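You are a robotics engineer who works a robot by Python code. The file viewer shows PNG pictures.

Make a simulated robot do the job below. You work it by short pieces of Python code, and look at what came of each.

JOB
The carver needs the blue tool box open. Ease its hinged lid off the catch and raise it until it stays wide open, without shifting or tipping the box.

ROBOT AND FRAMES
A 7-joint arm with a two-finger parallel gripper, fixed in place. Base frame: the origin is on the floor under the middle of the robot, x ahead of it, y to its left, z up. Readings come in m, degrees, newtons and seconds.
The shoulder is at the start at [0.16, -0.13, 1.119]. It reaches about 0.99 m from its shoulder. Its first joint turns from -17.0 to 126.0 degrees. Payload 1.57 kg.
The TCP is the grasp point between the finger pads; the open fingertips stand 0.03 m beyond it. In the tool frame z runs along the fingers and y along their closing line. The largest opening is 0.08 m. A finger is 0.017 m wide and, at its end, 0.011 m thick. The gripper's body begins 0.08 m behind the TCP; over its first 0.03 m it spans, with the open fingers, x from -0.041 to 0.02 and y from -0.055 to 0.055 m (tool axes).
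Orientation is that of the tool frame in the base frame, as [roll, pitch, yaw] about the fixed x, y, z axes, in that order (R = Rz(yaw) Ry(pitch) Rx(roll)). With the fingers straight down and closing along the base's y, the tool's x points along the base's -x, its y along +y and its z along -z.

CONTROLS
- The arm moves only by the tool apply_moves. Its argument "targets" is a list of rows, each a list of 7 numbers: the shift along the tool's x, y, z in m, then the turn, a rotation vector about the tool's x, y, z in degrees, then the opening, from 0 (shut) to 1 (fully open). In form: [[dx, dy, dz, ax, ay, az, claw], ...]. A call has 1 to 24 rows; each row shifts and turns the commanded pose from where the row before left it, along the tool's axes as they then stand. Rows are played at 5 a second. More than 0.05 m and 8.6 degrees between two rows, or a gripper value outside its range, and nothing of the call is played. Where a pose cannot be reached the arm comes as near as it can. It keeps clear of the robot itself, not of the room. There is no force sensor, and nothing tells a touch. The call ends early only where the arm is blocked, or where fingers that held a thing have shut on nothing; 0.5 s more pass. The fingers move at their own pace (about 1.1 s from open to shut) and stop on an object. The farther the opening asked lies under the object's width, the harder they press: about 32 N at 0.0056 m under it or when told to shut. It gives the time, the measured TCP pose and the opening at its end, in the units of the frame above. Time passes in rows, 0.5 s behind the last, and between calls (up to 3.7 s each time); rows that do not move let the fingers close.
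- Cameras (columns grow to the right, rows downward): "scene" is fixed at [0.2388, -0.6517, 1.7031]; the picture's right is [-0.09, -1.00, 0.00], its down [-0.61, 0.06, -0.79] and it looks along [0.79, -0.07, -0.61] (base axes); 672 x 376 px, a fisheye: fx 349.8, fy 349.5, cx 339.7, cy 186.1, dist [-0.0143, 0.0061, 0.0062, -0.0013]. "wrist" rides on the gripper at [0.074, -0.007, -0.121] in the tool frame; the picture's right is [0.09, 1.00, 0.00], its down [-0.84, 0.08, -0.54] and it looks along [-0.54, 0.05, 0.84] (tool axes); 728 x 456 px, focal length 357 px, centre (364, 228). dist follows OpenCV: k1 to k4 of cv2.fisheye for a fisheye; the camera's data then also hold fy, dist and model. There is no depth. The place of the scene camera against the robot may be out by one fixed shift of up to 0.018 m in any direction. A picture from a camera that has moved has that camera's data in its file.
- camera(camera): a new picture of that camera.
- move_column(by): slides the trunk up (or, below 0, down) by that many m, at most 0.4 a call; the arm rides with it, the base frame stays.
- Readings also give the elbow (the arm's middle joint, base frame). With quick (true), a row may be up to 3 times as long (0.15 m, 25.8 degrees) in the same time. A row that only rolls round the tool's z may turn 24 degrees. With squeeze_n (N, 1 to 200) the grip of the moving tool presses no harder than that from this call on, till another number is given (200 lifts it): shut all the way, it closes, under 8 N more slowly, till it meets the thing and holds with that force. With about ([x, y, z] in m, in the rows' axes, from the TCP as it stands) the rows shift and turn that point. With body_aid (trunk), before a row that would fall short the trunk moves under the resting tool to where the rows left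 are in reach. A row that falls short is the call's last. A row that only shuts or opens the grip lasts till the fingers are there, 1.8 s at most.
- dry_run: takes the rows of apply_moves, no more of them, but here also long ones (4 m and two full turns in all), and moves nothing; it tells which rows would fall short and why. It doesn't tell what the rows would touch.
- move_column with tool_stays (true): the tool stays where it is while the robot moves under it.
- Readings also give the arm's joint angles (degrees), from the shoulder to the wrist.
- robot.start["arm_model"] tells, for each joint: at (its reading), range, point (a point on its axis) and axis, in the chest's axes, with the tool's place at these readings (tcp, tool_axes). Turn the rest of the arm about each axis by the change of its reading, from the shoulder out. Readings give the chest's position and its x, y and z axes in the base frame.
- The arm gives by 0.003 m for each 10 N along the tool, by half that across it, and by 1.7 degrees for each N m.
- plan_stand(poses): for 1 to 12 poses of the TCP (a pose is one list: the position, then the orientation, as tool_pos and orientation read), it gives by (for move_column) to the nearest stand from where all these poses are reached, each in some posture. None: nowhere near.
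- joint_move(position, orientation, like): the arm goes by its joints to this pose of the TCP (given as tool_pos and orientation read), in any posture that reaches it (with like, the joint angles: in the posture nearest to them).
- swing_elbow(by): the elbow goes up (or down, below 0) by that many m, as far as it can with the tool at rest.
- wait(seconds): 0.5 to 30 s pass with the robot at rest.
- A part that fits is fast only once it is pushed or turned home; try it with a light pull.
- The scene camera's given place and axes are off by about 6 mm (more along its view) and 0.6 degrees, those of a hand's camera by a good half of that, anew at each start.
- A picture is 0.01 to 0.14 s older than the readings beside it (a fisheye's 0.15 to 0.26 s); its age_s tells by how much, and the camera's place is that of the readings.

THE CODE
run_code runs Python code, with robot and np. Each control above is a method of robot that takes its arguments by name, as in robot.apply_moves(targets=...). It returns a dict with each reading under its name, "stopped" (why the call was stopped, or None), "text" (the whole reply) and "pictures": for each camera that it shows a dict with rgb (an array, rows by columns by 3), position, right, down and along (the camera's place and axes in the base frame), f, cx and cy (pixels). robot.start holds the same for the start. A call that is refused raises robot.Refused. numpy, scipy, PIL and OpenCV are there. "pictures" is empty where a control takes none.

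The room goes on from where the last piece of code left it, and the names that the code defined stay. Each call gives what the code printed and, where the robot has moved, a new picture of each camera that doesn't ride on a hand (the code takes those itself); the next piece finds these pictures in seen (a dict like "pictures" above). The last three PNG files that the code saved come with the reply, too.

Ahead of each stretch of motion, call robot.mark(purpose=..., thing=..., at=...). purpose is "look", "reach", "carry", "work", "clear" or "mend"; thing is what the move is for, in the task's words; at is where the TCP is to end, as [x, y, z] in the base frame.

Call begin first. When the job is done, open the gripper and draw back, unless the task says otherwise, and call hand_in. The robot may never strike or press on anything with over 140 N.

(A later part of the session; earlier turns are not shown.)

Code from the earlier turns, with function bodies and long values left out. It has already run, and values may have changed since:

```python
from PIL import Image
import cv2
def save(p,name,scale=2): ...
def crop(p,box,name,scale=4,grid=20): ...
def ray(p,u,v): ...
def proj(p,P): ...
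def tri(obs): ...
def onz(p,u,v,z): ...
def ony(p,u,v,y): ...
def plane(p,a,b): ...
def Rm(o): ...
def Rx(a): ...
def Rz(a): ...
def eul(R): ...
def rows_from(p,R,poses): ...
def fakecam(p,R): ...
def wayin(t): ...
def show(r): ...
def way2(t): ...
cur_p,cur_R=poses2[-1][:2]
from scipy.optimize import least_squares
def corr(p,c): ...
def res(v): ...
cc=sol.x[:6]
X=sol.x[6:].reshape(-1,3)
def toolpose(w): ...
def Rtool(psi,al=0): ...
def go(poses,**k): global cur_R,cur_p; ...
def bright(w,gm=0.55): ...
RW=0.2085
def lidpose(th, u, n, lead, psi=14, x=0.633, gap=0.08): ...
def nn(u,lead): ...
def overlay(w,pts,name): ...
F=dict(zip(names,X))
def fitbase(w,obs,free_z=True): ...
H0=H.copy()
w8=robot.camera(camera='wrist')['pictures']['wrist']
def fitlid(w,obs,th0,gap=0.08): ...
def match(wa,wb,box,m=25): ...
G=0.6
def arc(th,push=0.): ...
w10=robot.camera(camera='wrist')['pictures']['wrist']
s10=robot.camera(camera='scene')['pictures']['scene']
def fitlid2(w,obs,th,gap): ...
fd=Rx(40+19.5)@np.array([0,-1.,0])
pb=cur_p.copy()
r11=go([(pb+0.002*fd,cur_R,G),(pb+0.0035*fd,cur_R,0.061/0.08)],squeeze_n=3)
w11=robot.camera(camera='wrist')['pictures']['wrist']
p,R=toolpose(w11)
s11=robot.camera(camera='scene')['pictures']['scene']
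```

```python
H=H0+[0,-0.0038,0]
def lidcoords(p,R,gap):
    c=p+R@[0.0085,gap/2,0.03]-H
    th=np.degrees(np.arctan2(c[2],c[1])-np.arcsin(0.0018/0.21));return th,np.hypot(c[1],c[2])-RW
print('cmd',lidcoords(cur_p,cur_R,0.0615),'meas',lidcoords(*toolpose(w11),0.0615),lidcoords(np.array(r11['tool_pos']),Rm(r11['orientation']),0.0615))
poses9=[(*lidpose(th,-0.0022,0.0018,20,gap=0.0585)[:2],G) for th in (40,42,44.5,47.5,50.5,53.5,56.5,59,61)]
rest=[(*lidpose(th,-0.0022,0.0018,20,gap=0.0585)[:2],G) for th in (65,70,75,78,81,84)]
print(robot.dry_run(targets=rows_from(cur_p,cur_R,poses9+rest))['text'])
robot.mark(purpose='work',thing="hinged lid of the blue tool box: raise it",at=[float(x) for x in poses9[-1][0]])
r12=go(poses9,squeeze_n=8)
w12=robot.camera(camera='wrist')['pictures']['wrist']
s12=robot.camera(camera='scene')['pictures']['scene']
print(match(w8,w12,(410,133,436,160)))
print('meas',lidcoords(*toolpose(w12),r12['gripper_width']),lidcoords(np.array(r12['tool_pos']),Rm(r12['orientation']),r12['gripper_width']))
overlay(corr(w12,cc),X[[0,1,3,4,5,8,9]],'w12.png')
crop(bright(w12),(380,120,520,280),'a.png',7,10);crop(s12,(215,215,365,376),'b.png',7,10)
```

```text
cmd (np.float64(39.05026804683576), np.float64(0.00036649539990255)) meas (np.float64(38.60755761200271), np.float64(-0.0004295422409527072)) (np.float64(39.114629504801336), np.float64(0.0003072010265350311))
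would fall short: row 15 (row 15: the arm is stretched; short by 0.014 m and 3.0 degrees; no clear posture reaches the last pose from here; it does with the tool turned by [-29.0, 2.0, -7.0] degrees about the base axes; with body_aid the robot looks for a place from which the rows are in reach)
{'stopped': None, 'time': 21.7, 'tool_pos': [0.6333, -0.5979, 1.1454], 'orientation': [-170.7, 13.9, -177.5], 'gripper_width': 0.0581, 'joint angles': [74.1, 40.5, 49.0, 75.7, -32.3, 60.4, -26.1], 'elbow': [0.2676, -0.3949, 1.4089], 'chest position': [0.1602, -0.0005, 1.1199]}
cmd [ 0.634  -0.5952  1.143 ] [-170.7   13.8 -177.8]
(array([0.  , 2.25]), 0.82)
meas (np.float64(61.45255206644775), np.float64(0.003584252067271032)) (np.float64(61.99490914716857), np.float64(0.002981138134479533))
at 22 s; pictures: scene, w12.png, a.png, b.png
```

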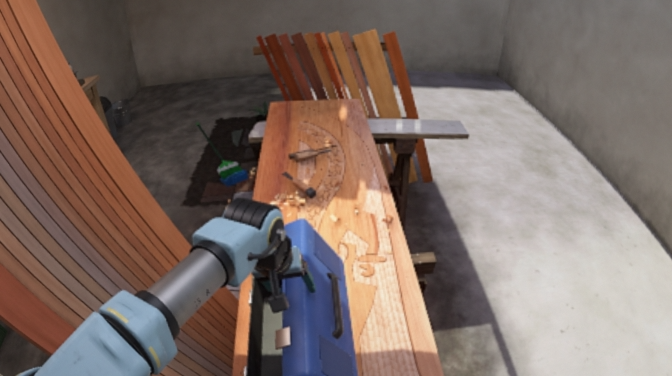

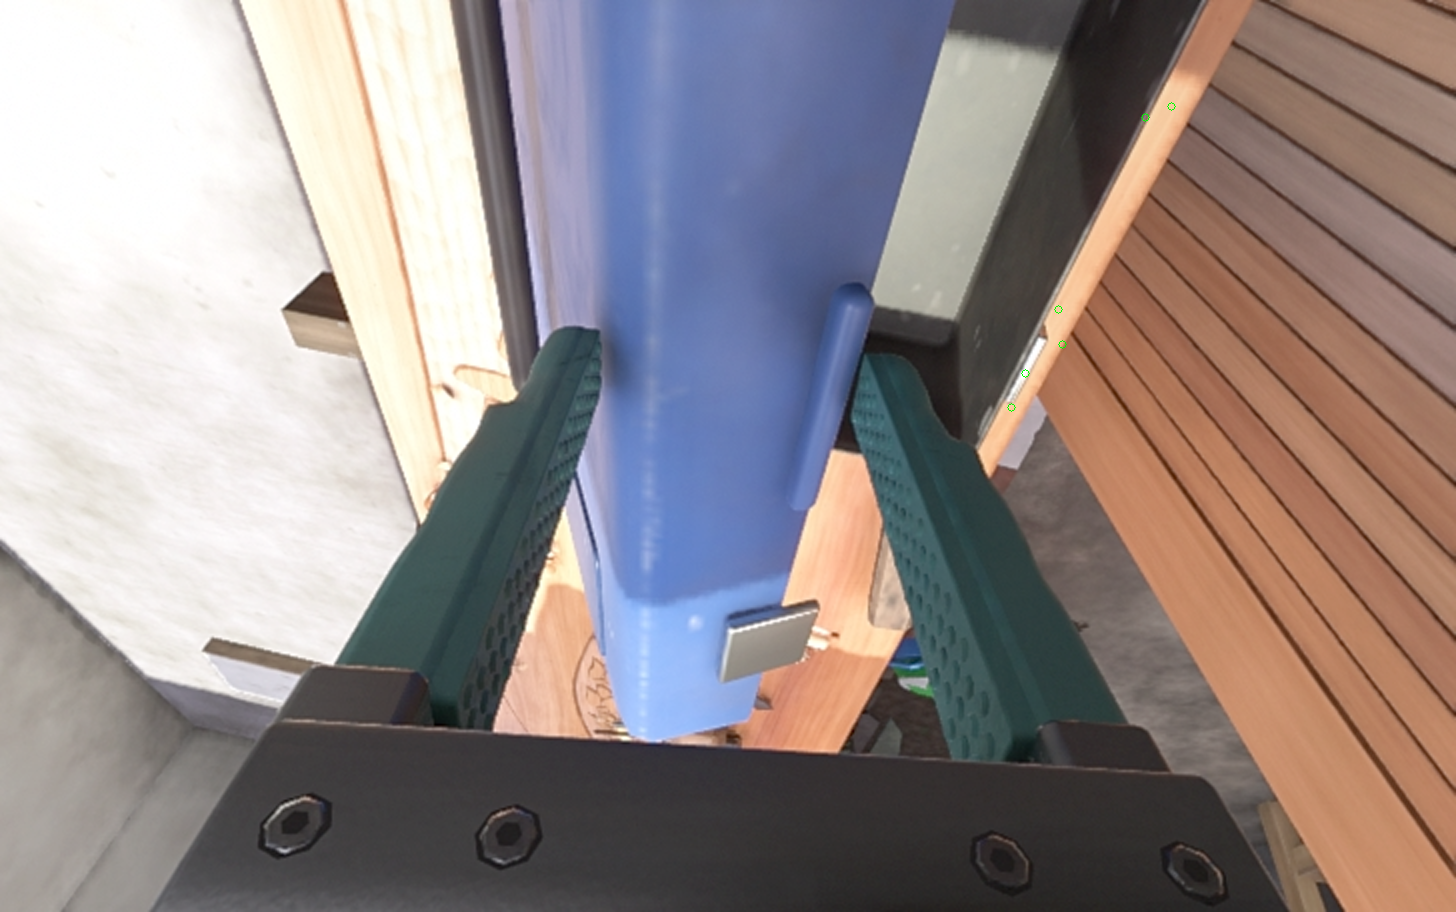

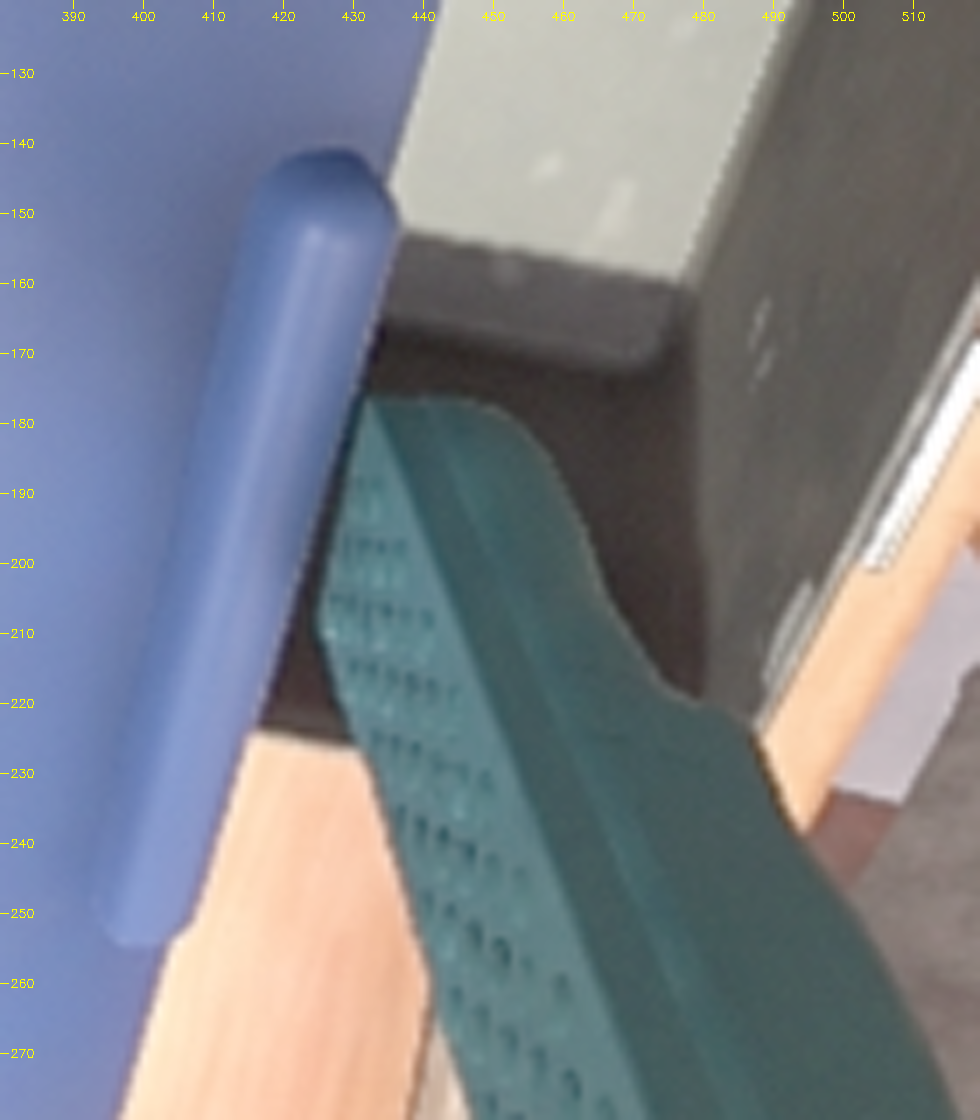

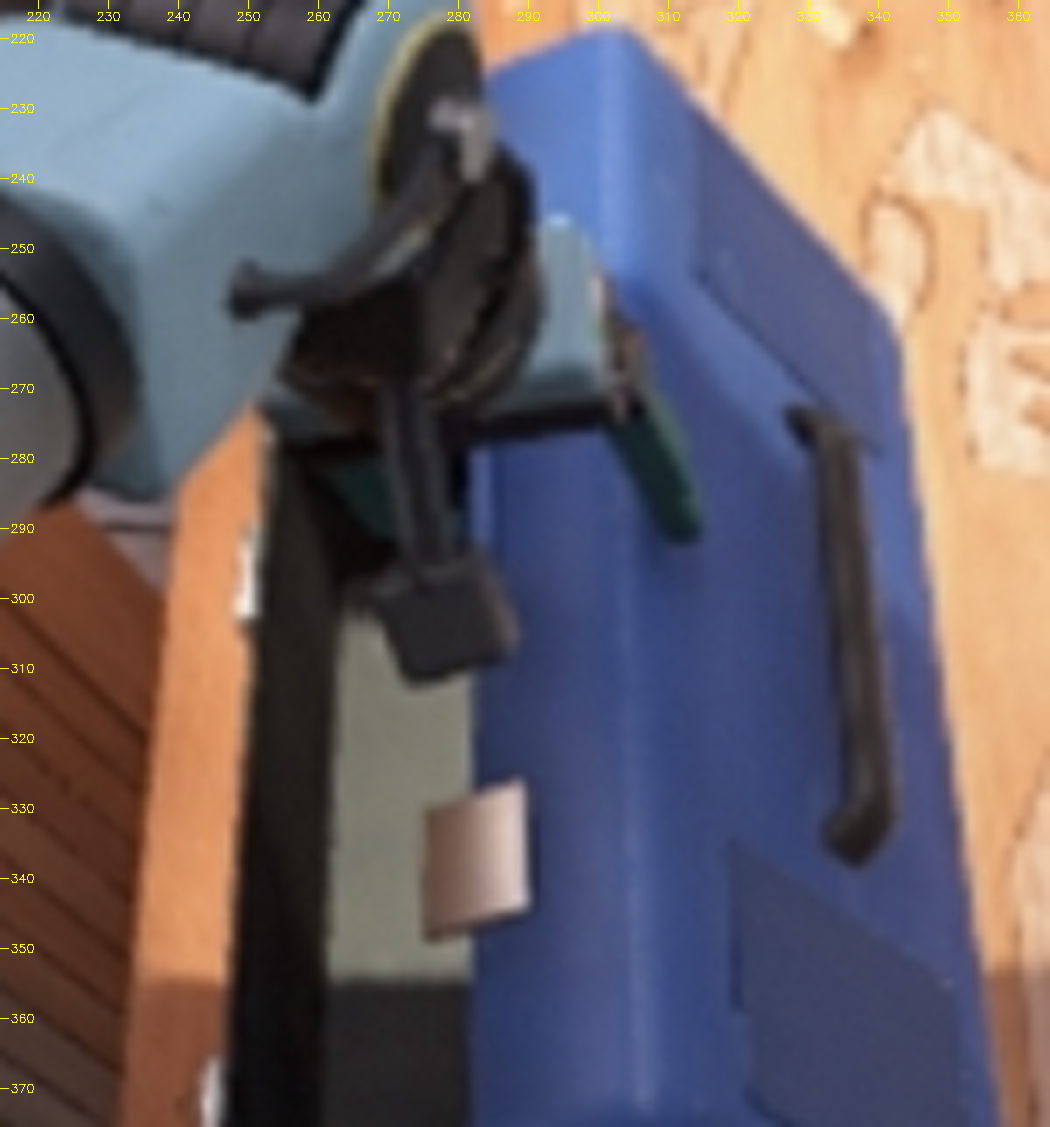

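```python
o=dict(lidspot=(347.7,311),clasp_tf=(360.3,341),tabroot=(427,140.5))
print(fitlid(w12,o,61,0.0581));print(fitlid2(w12,o,61,0.0581))
print(fitbase(w12,dict(glint=(521,169.5)),False))
poses10=[(*lidpose(th,-0.0022+0.0012*min(1,(th-61)/8),0.0018,20,gap=0.0585)[:2],G) for th in (63,65.5,68.5,71.5,74.5,77,78.5)]
robot.mark(purpose='work',thing="hinged lid of the blue tool box: raise it",at=[float(x) for x in poses10[-1][0]])
r13=go(poses10)
w13=robot.camera(camera='wrist')['pictures']['wrist']
s13=robot.camera(camera='scene')['pictures']['scene']
print(match(w12,w13,(410,133,436,160)))
print('meas',lidcoords(*toolpose(w13),r13['gripper_width']),lidcoords(np.array(r13['tool_pos']),Rm(r13['orientation']),r13['gripper_width']))
overlay(corr(w13,cc),X[[0,1,3,4,5,8,9]],'w13.png')
crop(bright(w13),(380,120,520,280),'a.png',7,10);crop(s13,(225,215,375,376),'b.png',7,10)
```

```text
(array([61.0452, -0.0047]), array([-0.5, -0.1, -0.9,  0.2,  0.9, -0.4]), [array([0.6322, 0.004 , 0.0025]), array([ 0.6326, -0.0159,  0.0571])])
(array([ 0.0008, -0.0051, -0.0005, 60.906 ]), array([-0.3, -0.3, -0.7, -0.1,  0.6,  0.3, -0.2]), [array([0.6314, 0.0046, 0.0029]), array([ 0.6319, -0.0154,  0.0574])])
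(array([-0.0003, -0.0097,  0.    ]), array([-0. ,  0.1, -0.1]))
{'stopped': None, 'time': 23.4, 'tool_pos': [0.634, -0.667, 1.1591], 'orientation': [171.6, 13.6, 178.1], 'gripper_width': 0.0581, 'joint angles': [66.1, 59.1, 49.1, 33.3, -25.7, 91.6, -39.5], 'elbow': [0.3336, -0.4447, 1.306], 'chest position': [0.1603, -0.0008, 1.1199]}
cmd [ 0.634  -0.6653  1.1547] [171.2  13.8 177.9]
(array([0.5 , 2.25]), 0.8)
meas (np.float64(79.11962198763014), np.float64(0.004981319109252591)) (np.float64(79.25207161849363), np.float64(0.004788441777957342))
at 23 s; pictures: scene, w13.png, a.png, b.png
```

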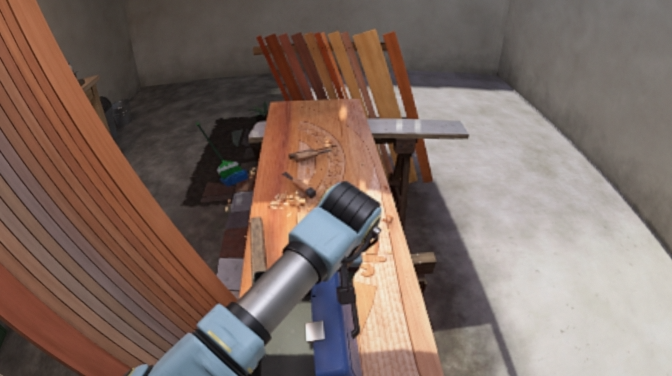

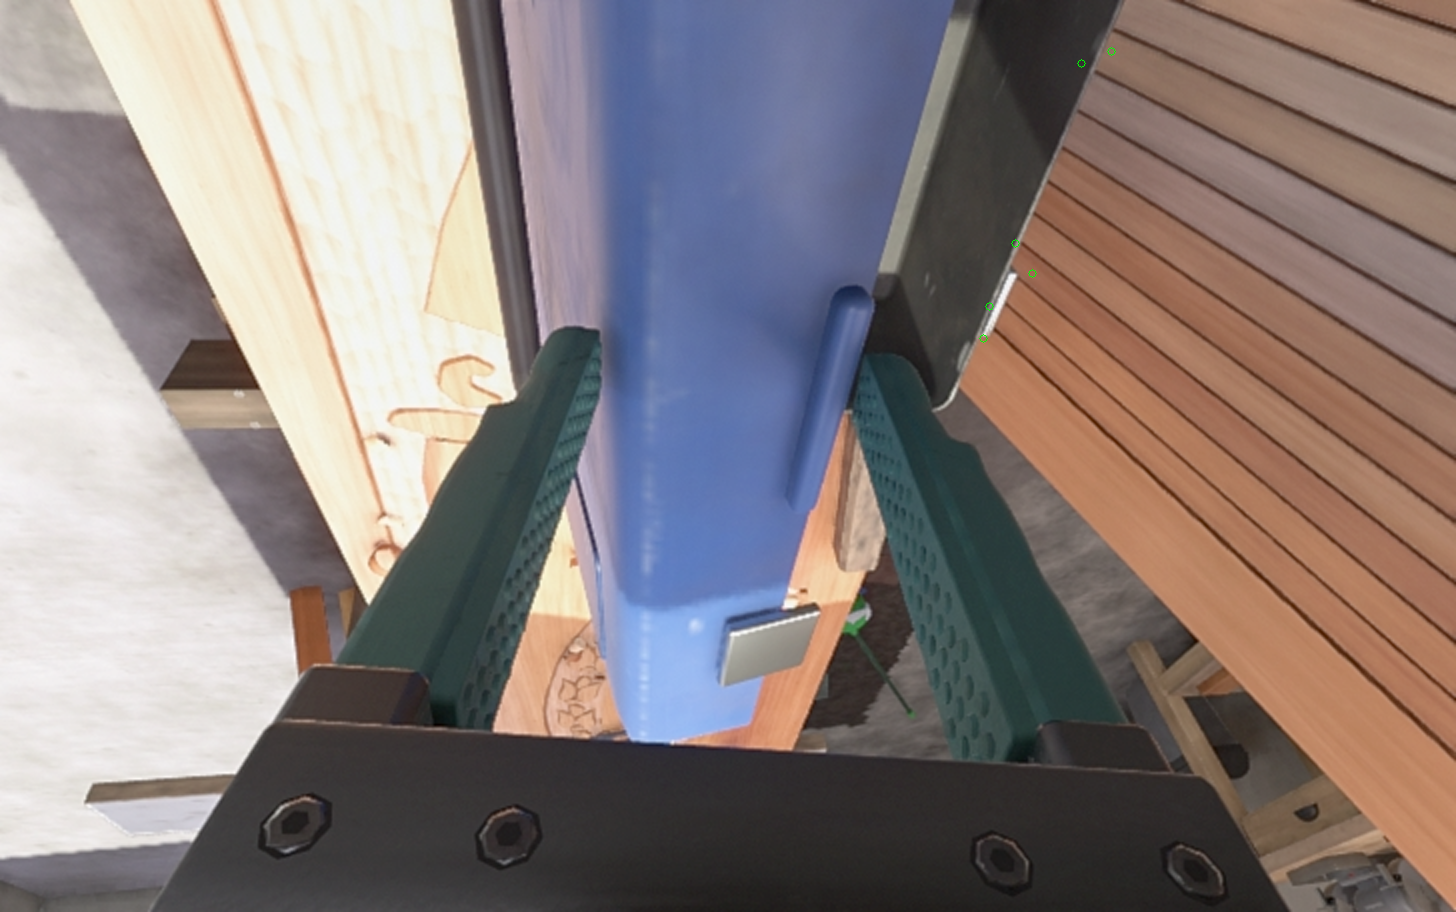

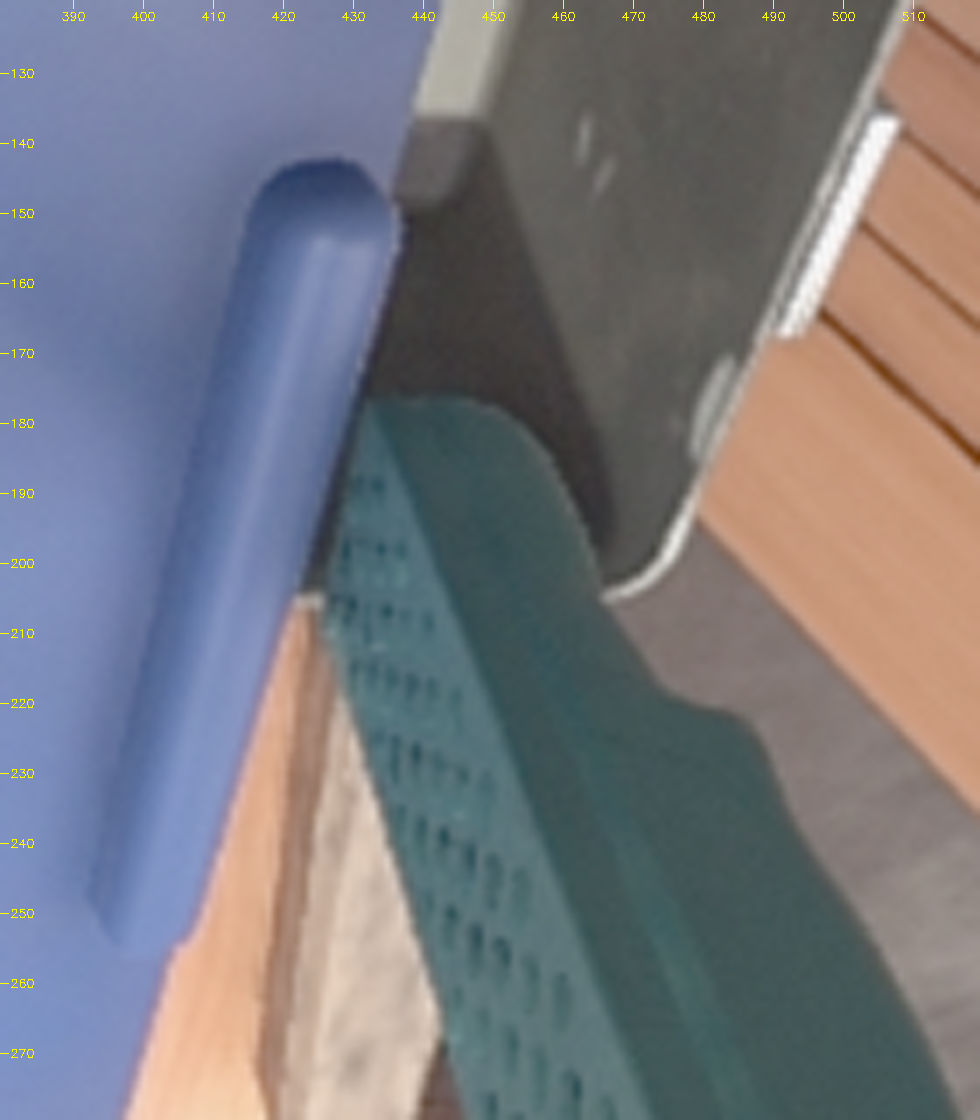

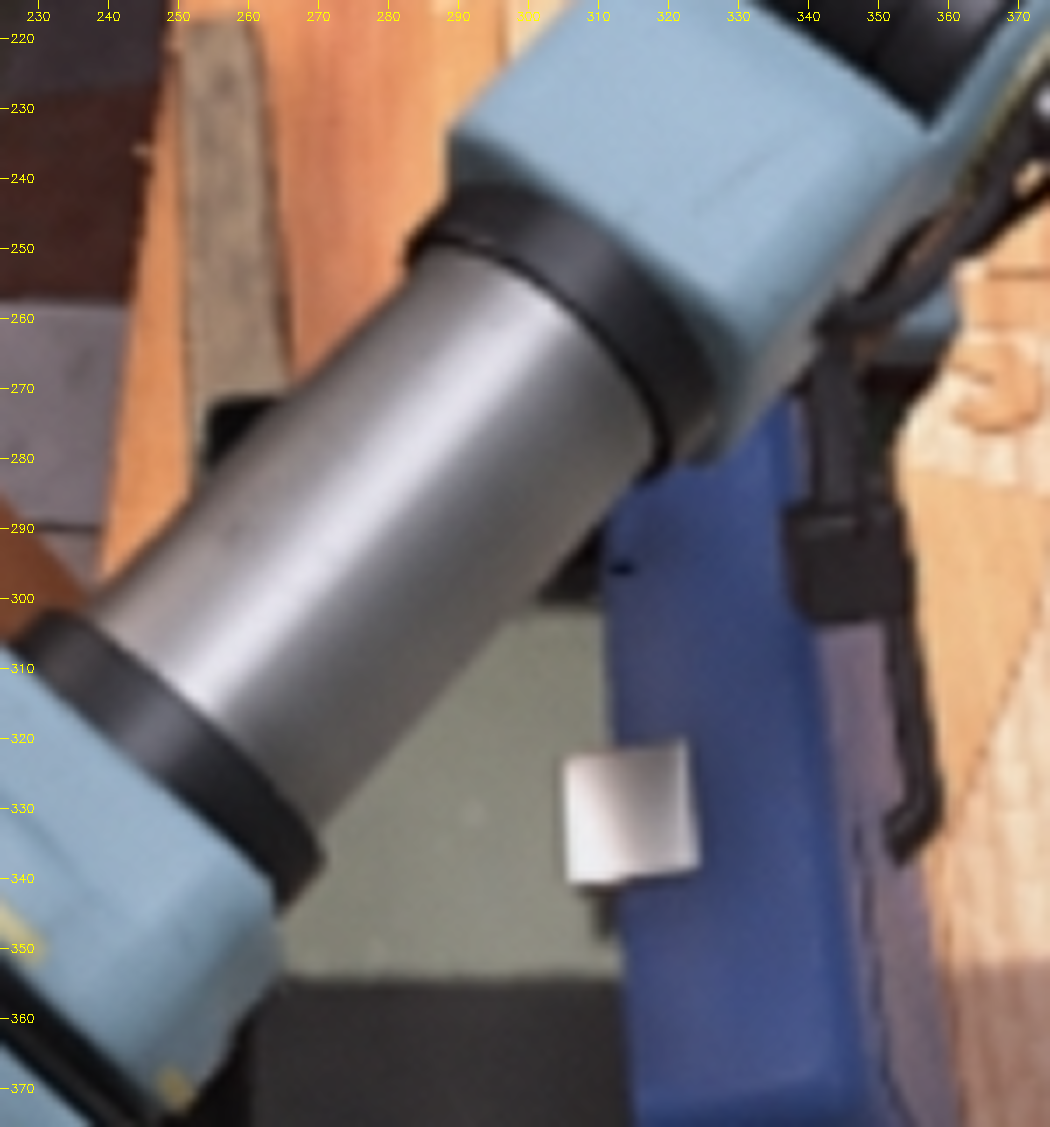

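```python
F['glint2']=F['glint']+[0.0425,0,0]
def basefit2(w,obs):
    wc=corr(w,cc)
    f=lambda v:np.concatenate([proj(wc,F[n]+[0,v[0],v[1]])[0]-q for n,q in obs.items()])
    s=least_squares(f,np.zeros(2));return s.x.round(4),s.fun.round(1)
print(basefit2(w10,dict(glint=(514.5,219),glint2=(498.5,248))))
print(basefit2(w12,dict(glint=(521,169.5),glint2=(505,199.7))))
print(basefit2(w13,dict(glint=(506,137),glint2=(492.7,166.3))))
o=dict(lidspot=(347.8,312.8),clasp_tf=(360.3,342.7),tabroot=(426.5,142))
print(fitlid2(w13,o,79,0.0581))
ims=[cv2.resize(bright(s,0.7)['rgb'][260:376,230:290],None,fx=7,fy=7,interpolation=cv2.INTER_CUBIC) for s in (s10,s12,s13)]
Image.fromarray(np.hstack(ims)).save('a.png')
```

```text
(array([-0.0062, -0.0031]), array([ 1. , -1.3, -1.1,  1.3]))
(array([-0.0093, -0.0014]), array([ 0.1, -0.5, -0.1,  0.5]))
(array([-0.0119,  0.0008]), array([ 0. , -0.7, -0. ,  0.6]))
(array([ 0.0021, -0.0036,  0.0007, 78.9207]), array([-0.3, -0.5, -0.4,  0.2,  0.4,  0.2, -0.2]), [array([0.6309, 0.0042, 0.0026]), array([ 0.6311, -0.015 ,  0.0574])])
at 23 s; pictures: a.png
```

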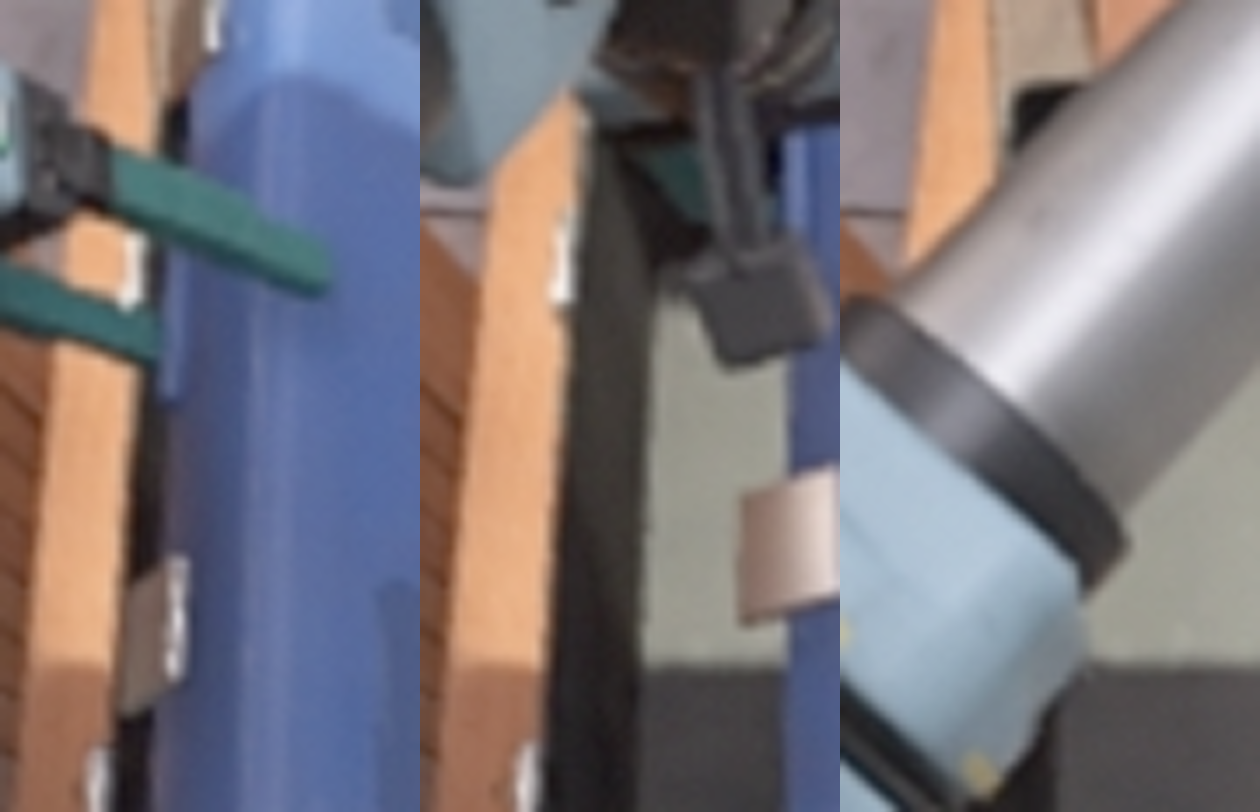

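```python
rad=Rx(79)@np.array([0,1.,0])
tgt=cur_p-0.0015*rad
robot.mark(purpose='work',thing="hinged lid of the blue tool box: cradle it between the fingers",at=[float(x) for x in tgt])
r14=go([(tgt,cur_R,0.068/0.08)])
w14=robot.camera(camera='wrist')['pictures']['wrist']
s14=robot.camera(camera='scene')['pictures']['scene']
print(match(w13,w14,(355,298,415,346)))
print('meas',lidcoords(*toolpose(w14),r14['gripper_width']))
overlay(corr(w14,cc),X[[0,1,3,4,5,8,9]],'w14.png')
crop(bright(w14),(380,120,520,280),'a.png',7,10);crop(s14,(225,215,375,376),'b.png',7,10)
```

```text
{'stopped': None, 'time': 25.0, 'tool_pos': [0.6327, -0.6657, 1.154], 'orientation': [171.1, 13.6, 178.1], 'gripper_width': 0.0677, 'joint angles': [66.3, 59.4, 49.1, 33.8, -25.5, 91.3, -39.4], 'elbow': [0.3312, -0.4502, 1.3039], 'chest position': [0.1603, -0.0008, 1.1199]}
cmd [ 0.634  -0.6656  1.1532] [171.2  13.8 177.9]
(array([-3.75,  6.25]), 0.94)
meas (np.float64(77.35439313159452), np.float64(0.003975944626557454))
at 25 s; pictures: scene, w14.png, a.png, b.png
```

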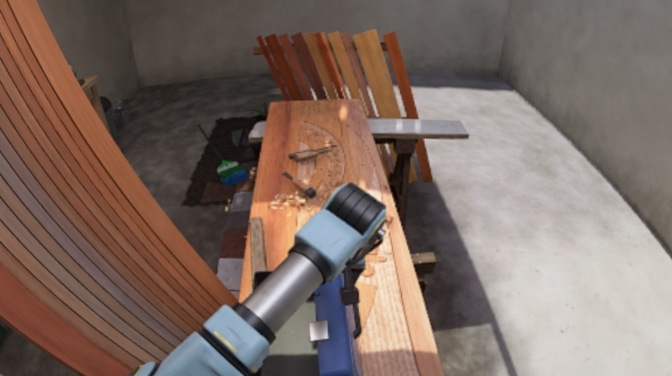

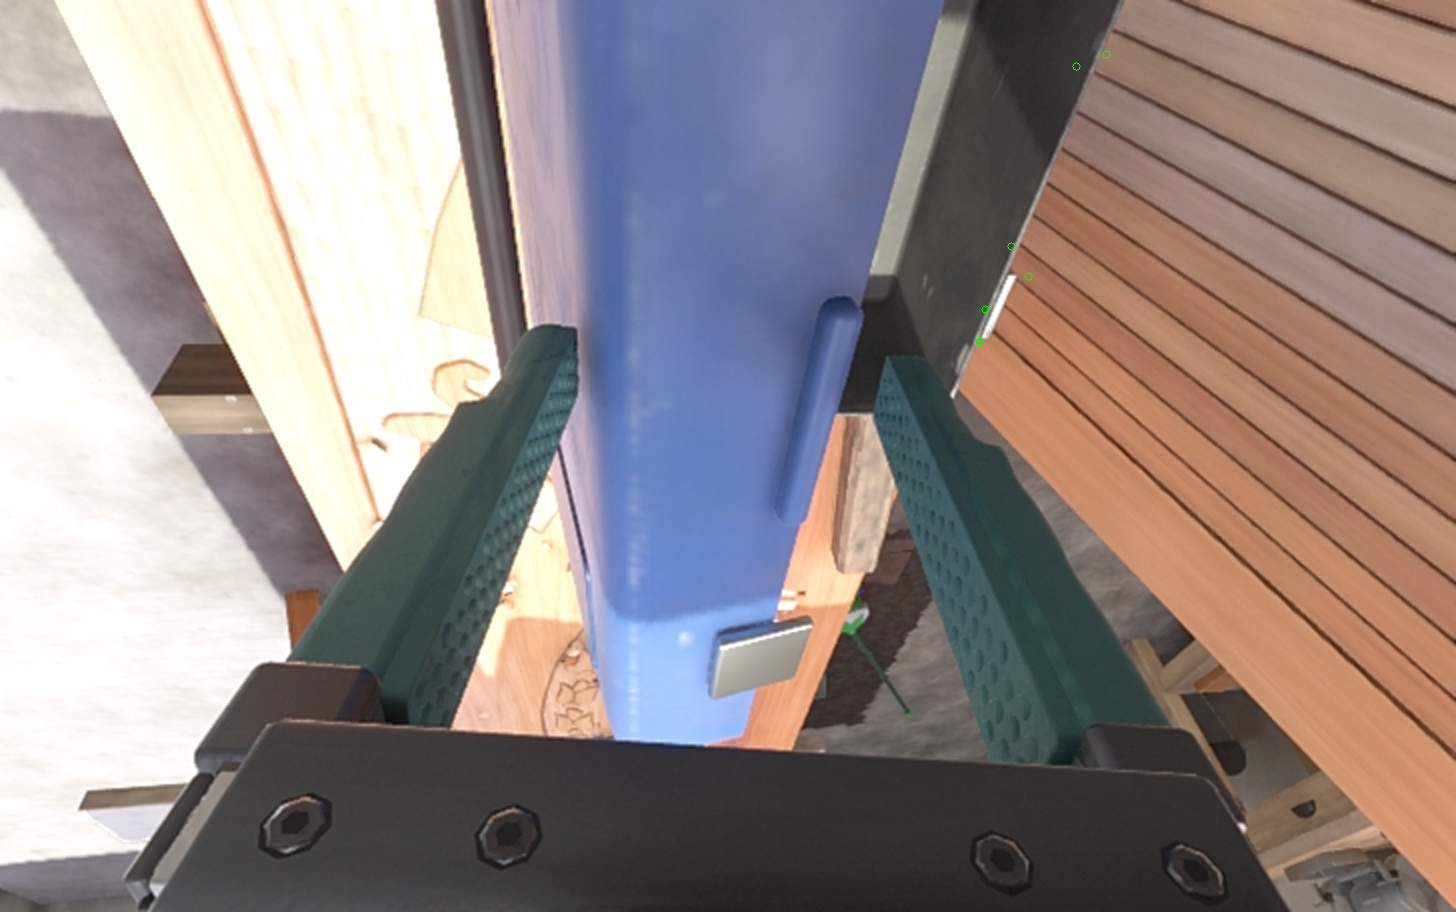

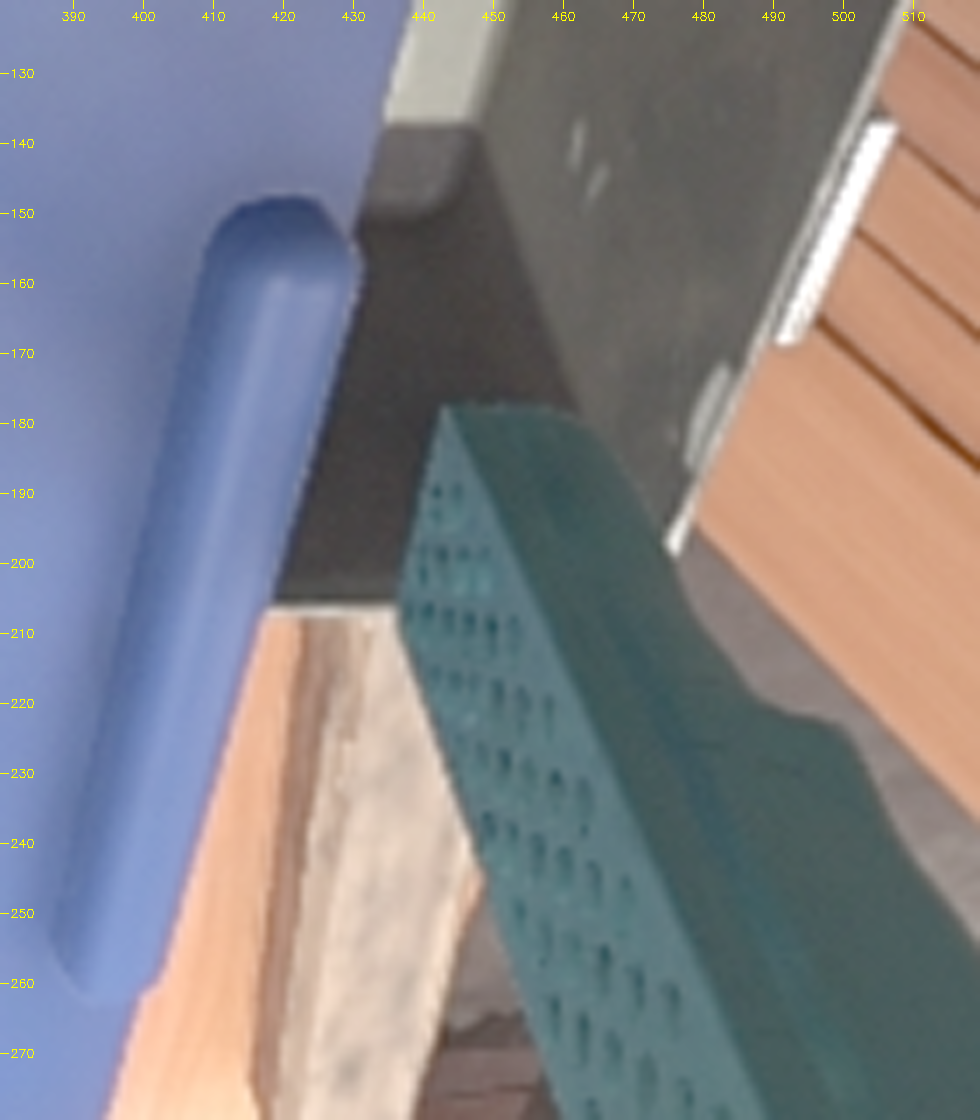

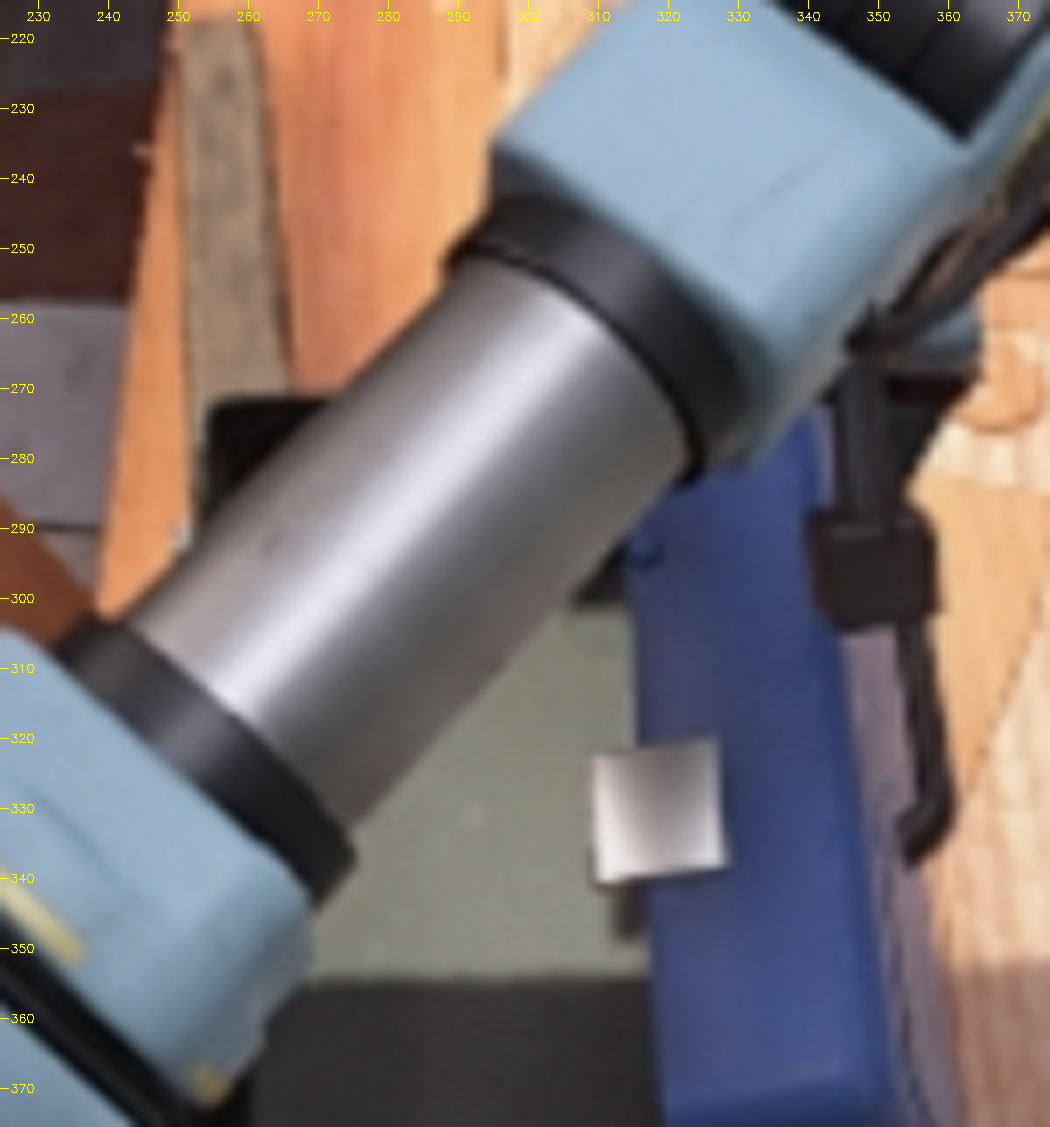

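```python
o=dict(lidspot=(342,318.8),clasp_tf=(356,349),tabroot=(420.5,147.4))
fl=fitlid2(w14,o,80.5,0.0677);print(fl)
H=H0+[0,-0.0036,0.0007]
def rearpose(th,u,lead,gap,psi=14,x=0.633,n=0.0573):
    c=H+Rx(th)@np.array([x,RW-u,n]);R=Rtool(psi,th+lead)
    return (c-R@np.array([0.0085,-gap/2,0.03]),R,gap/0.08)
print(rearpose(80.3,0.0205,18.2,0.068)[0],cur_p)
poses11=[]
for t in (0.12,0.3,0.5,0.7,0.88,1.0):
    poses11.append(rearpose(80.3+5.7*t,0.0205+0.0345*t,18.2-16.7*t,0.068-0.004*t,x=0.633+0.008*t))
poses11.append((*rearpose(86,0.055,1.5,0.058,x=0.641)[:2],0.55))
d=robot.dry_run(targets=rows_from(cur_p,cur_R,poses11))['text'];print(d)
if d.startswith('every'):
    robot.mark(purpose='work',thing="hinged lid of the blue tool box: raise it",at=[float(x) for x in poses11[-1][0]])
    r15=go(poses11,squeeze_n=25)
    w15=robot.camera(camera='wrist')['pictures']['wrist']
    s15=robot.camera(camera='scene')['pictures']['scene']
    overlay(corr(w15,cc),[F['glint'],F['glint2']],'w15.png');crop(s15,(225,215,375,376),'b.png',7,10)
```

```text
(array([ 0.0009, -0.0005,  0.0018, 80.4427]), array([ 0.2, -0.3, -0.7,  0.2,  0.2,  0.1, -0.1]), [array([ 0.6315,  0.0015, -0.0066]), array([ 0.6317, -0.0197,  0.0577])])
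[ 0.63398986 -0.66738478  1.1540151 ] [ 0.63398986 -0.66561772  1.15318011]
every row is in reach
{'stopped': None, 'time': 26.9, 'tool_pos': [0.6411, -0.6905, 1.1117], 'orientation': [-176.3, 13.7, -179.3], 'gripper_width': 0.0553, 'joint angles': [69.4, 56.6, 47.7, 48.4, -32.8, 73.8, -37.0], 'elbow': [0.3121, -0.448, 1.3205], 'chest position': [0.1602, -0.001, 1.1196]}
cmd [ 0.642  -0.6877  1.1102] [-177.4   14.  -179.4]
at 27 s; pictures: scene, w15.png, b.png
```

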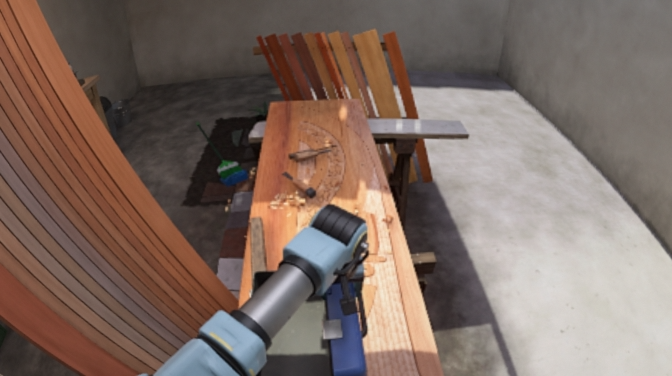

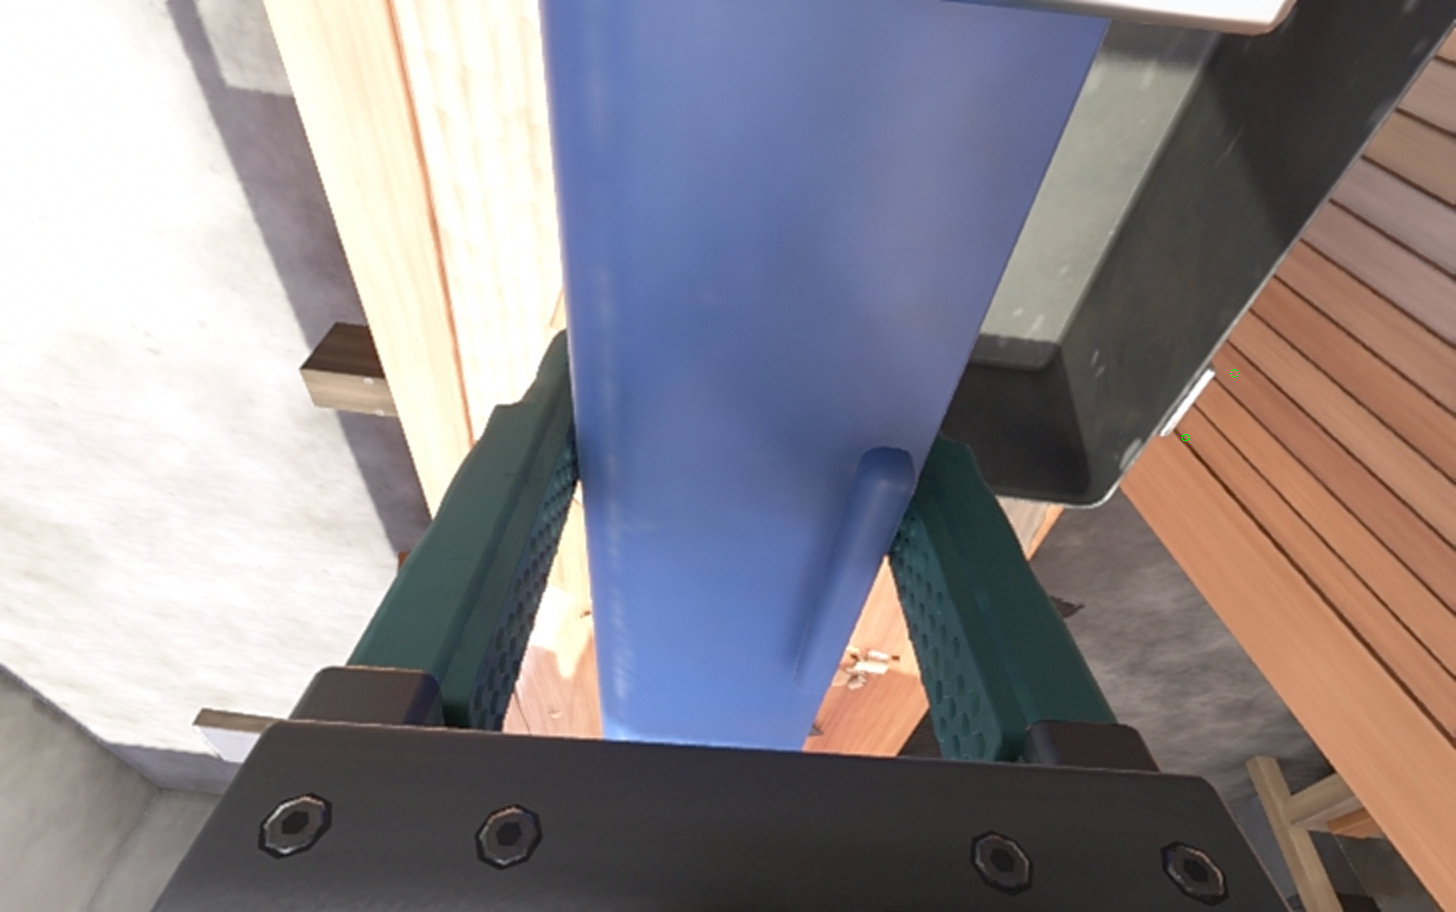

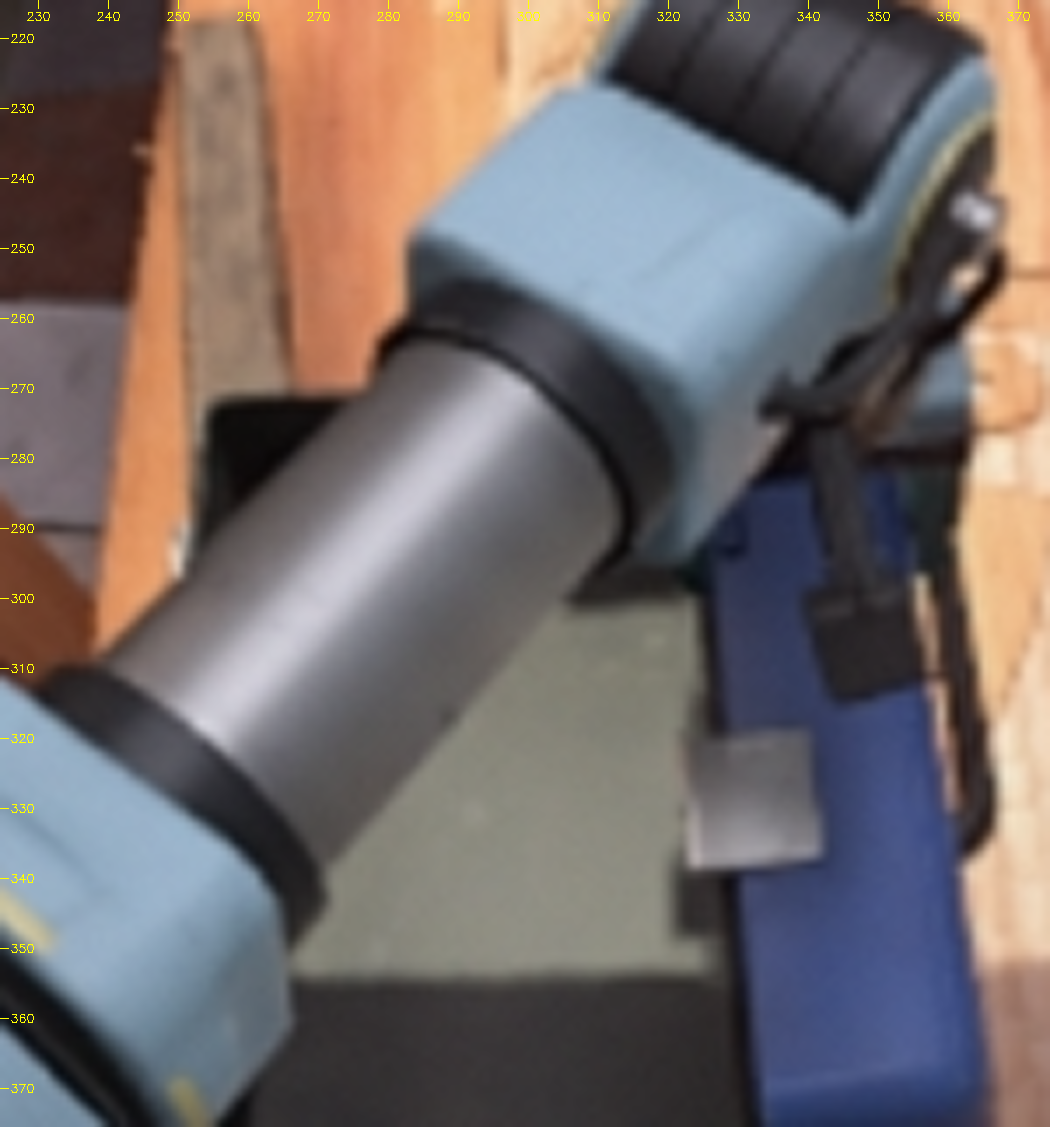

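```python
print(fitbase(w15,dict(glint=(604.5,186),glint2=(582.5,216)),False))
pa,Ra=cur_p.copy(),cur_R.copy()
poses12=[(pa+[0,0.0005*a,0.0002*a],Rx(a)@Ra,0.55) for a in (1.3,2.6,3.8)]
robot.mark(purpose='mend',thing="blue tool box: bring it back to its place while opening the lid",at=[float(x) for x in poses12[-1][0]])
r16=go(poses12)
w16=robot.camera(camera='wrist')['pictures']['wrist']
s16=robot.camera(camera='scene')['pictures']['scene']
overlay(corr(w16,cc),[F['glint'],F['glint2']],'w16.png');crop(s16,(225,215,375,376),'b.png',7,10)
```

```text
(array([ 0.0003, -0.011 ,  0.    ]), array([ 0.8, -0.8, -0.9,  0.9,  0.1]))
{'stopped': None, 'time': 27.9, 'tool_pos': [0.6423, -0.6889, 1.1104], 'orientation': [179.5, 13.9, 179.9], 'gripper_width': 0.0551, 'joint angles': [68.7, 58.6, 48.5, 44.1, -30.8, 78.1, -38.2], 'elbow': [0.3218, -0.4527, 1.3078], 'chest position': [0.1603, -0.0, 1.1186]}
cmd [ 0.642  -0.6858  1.111 ] [178.7  14.  179.7]
at 28 s; pictures: scene, w16.png, b.png
```

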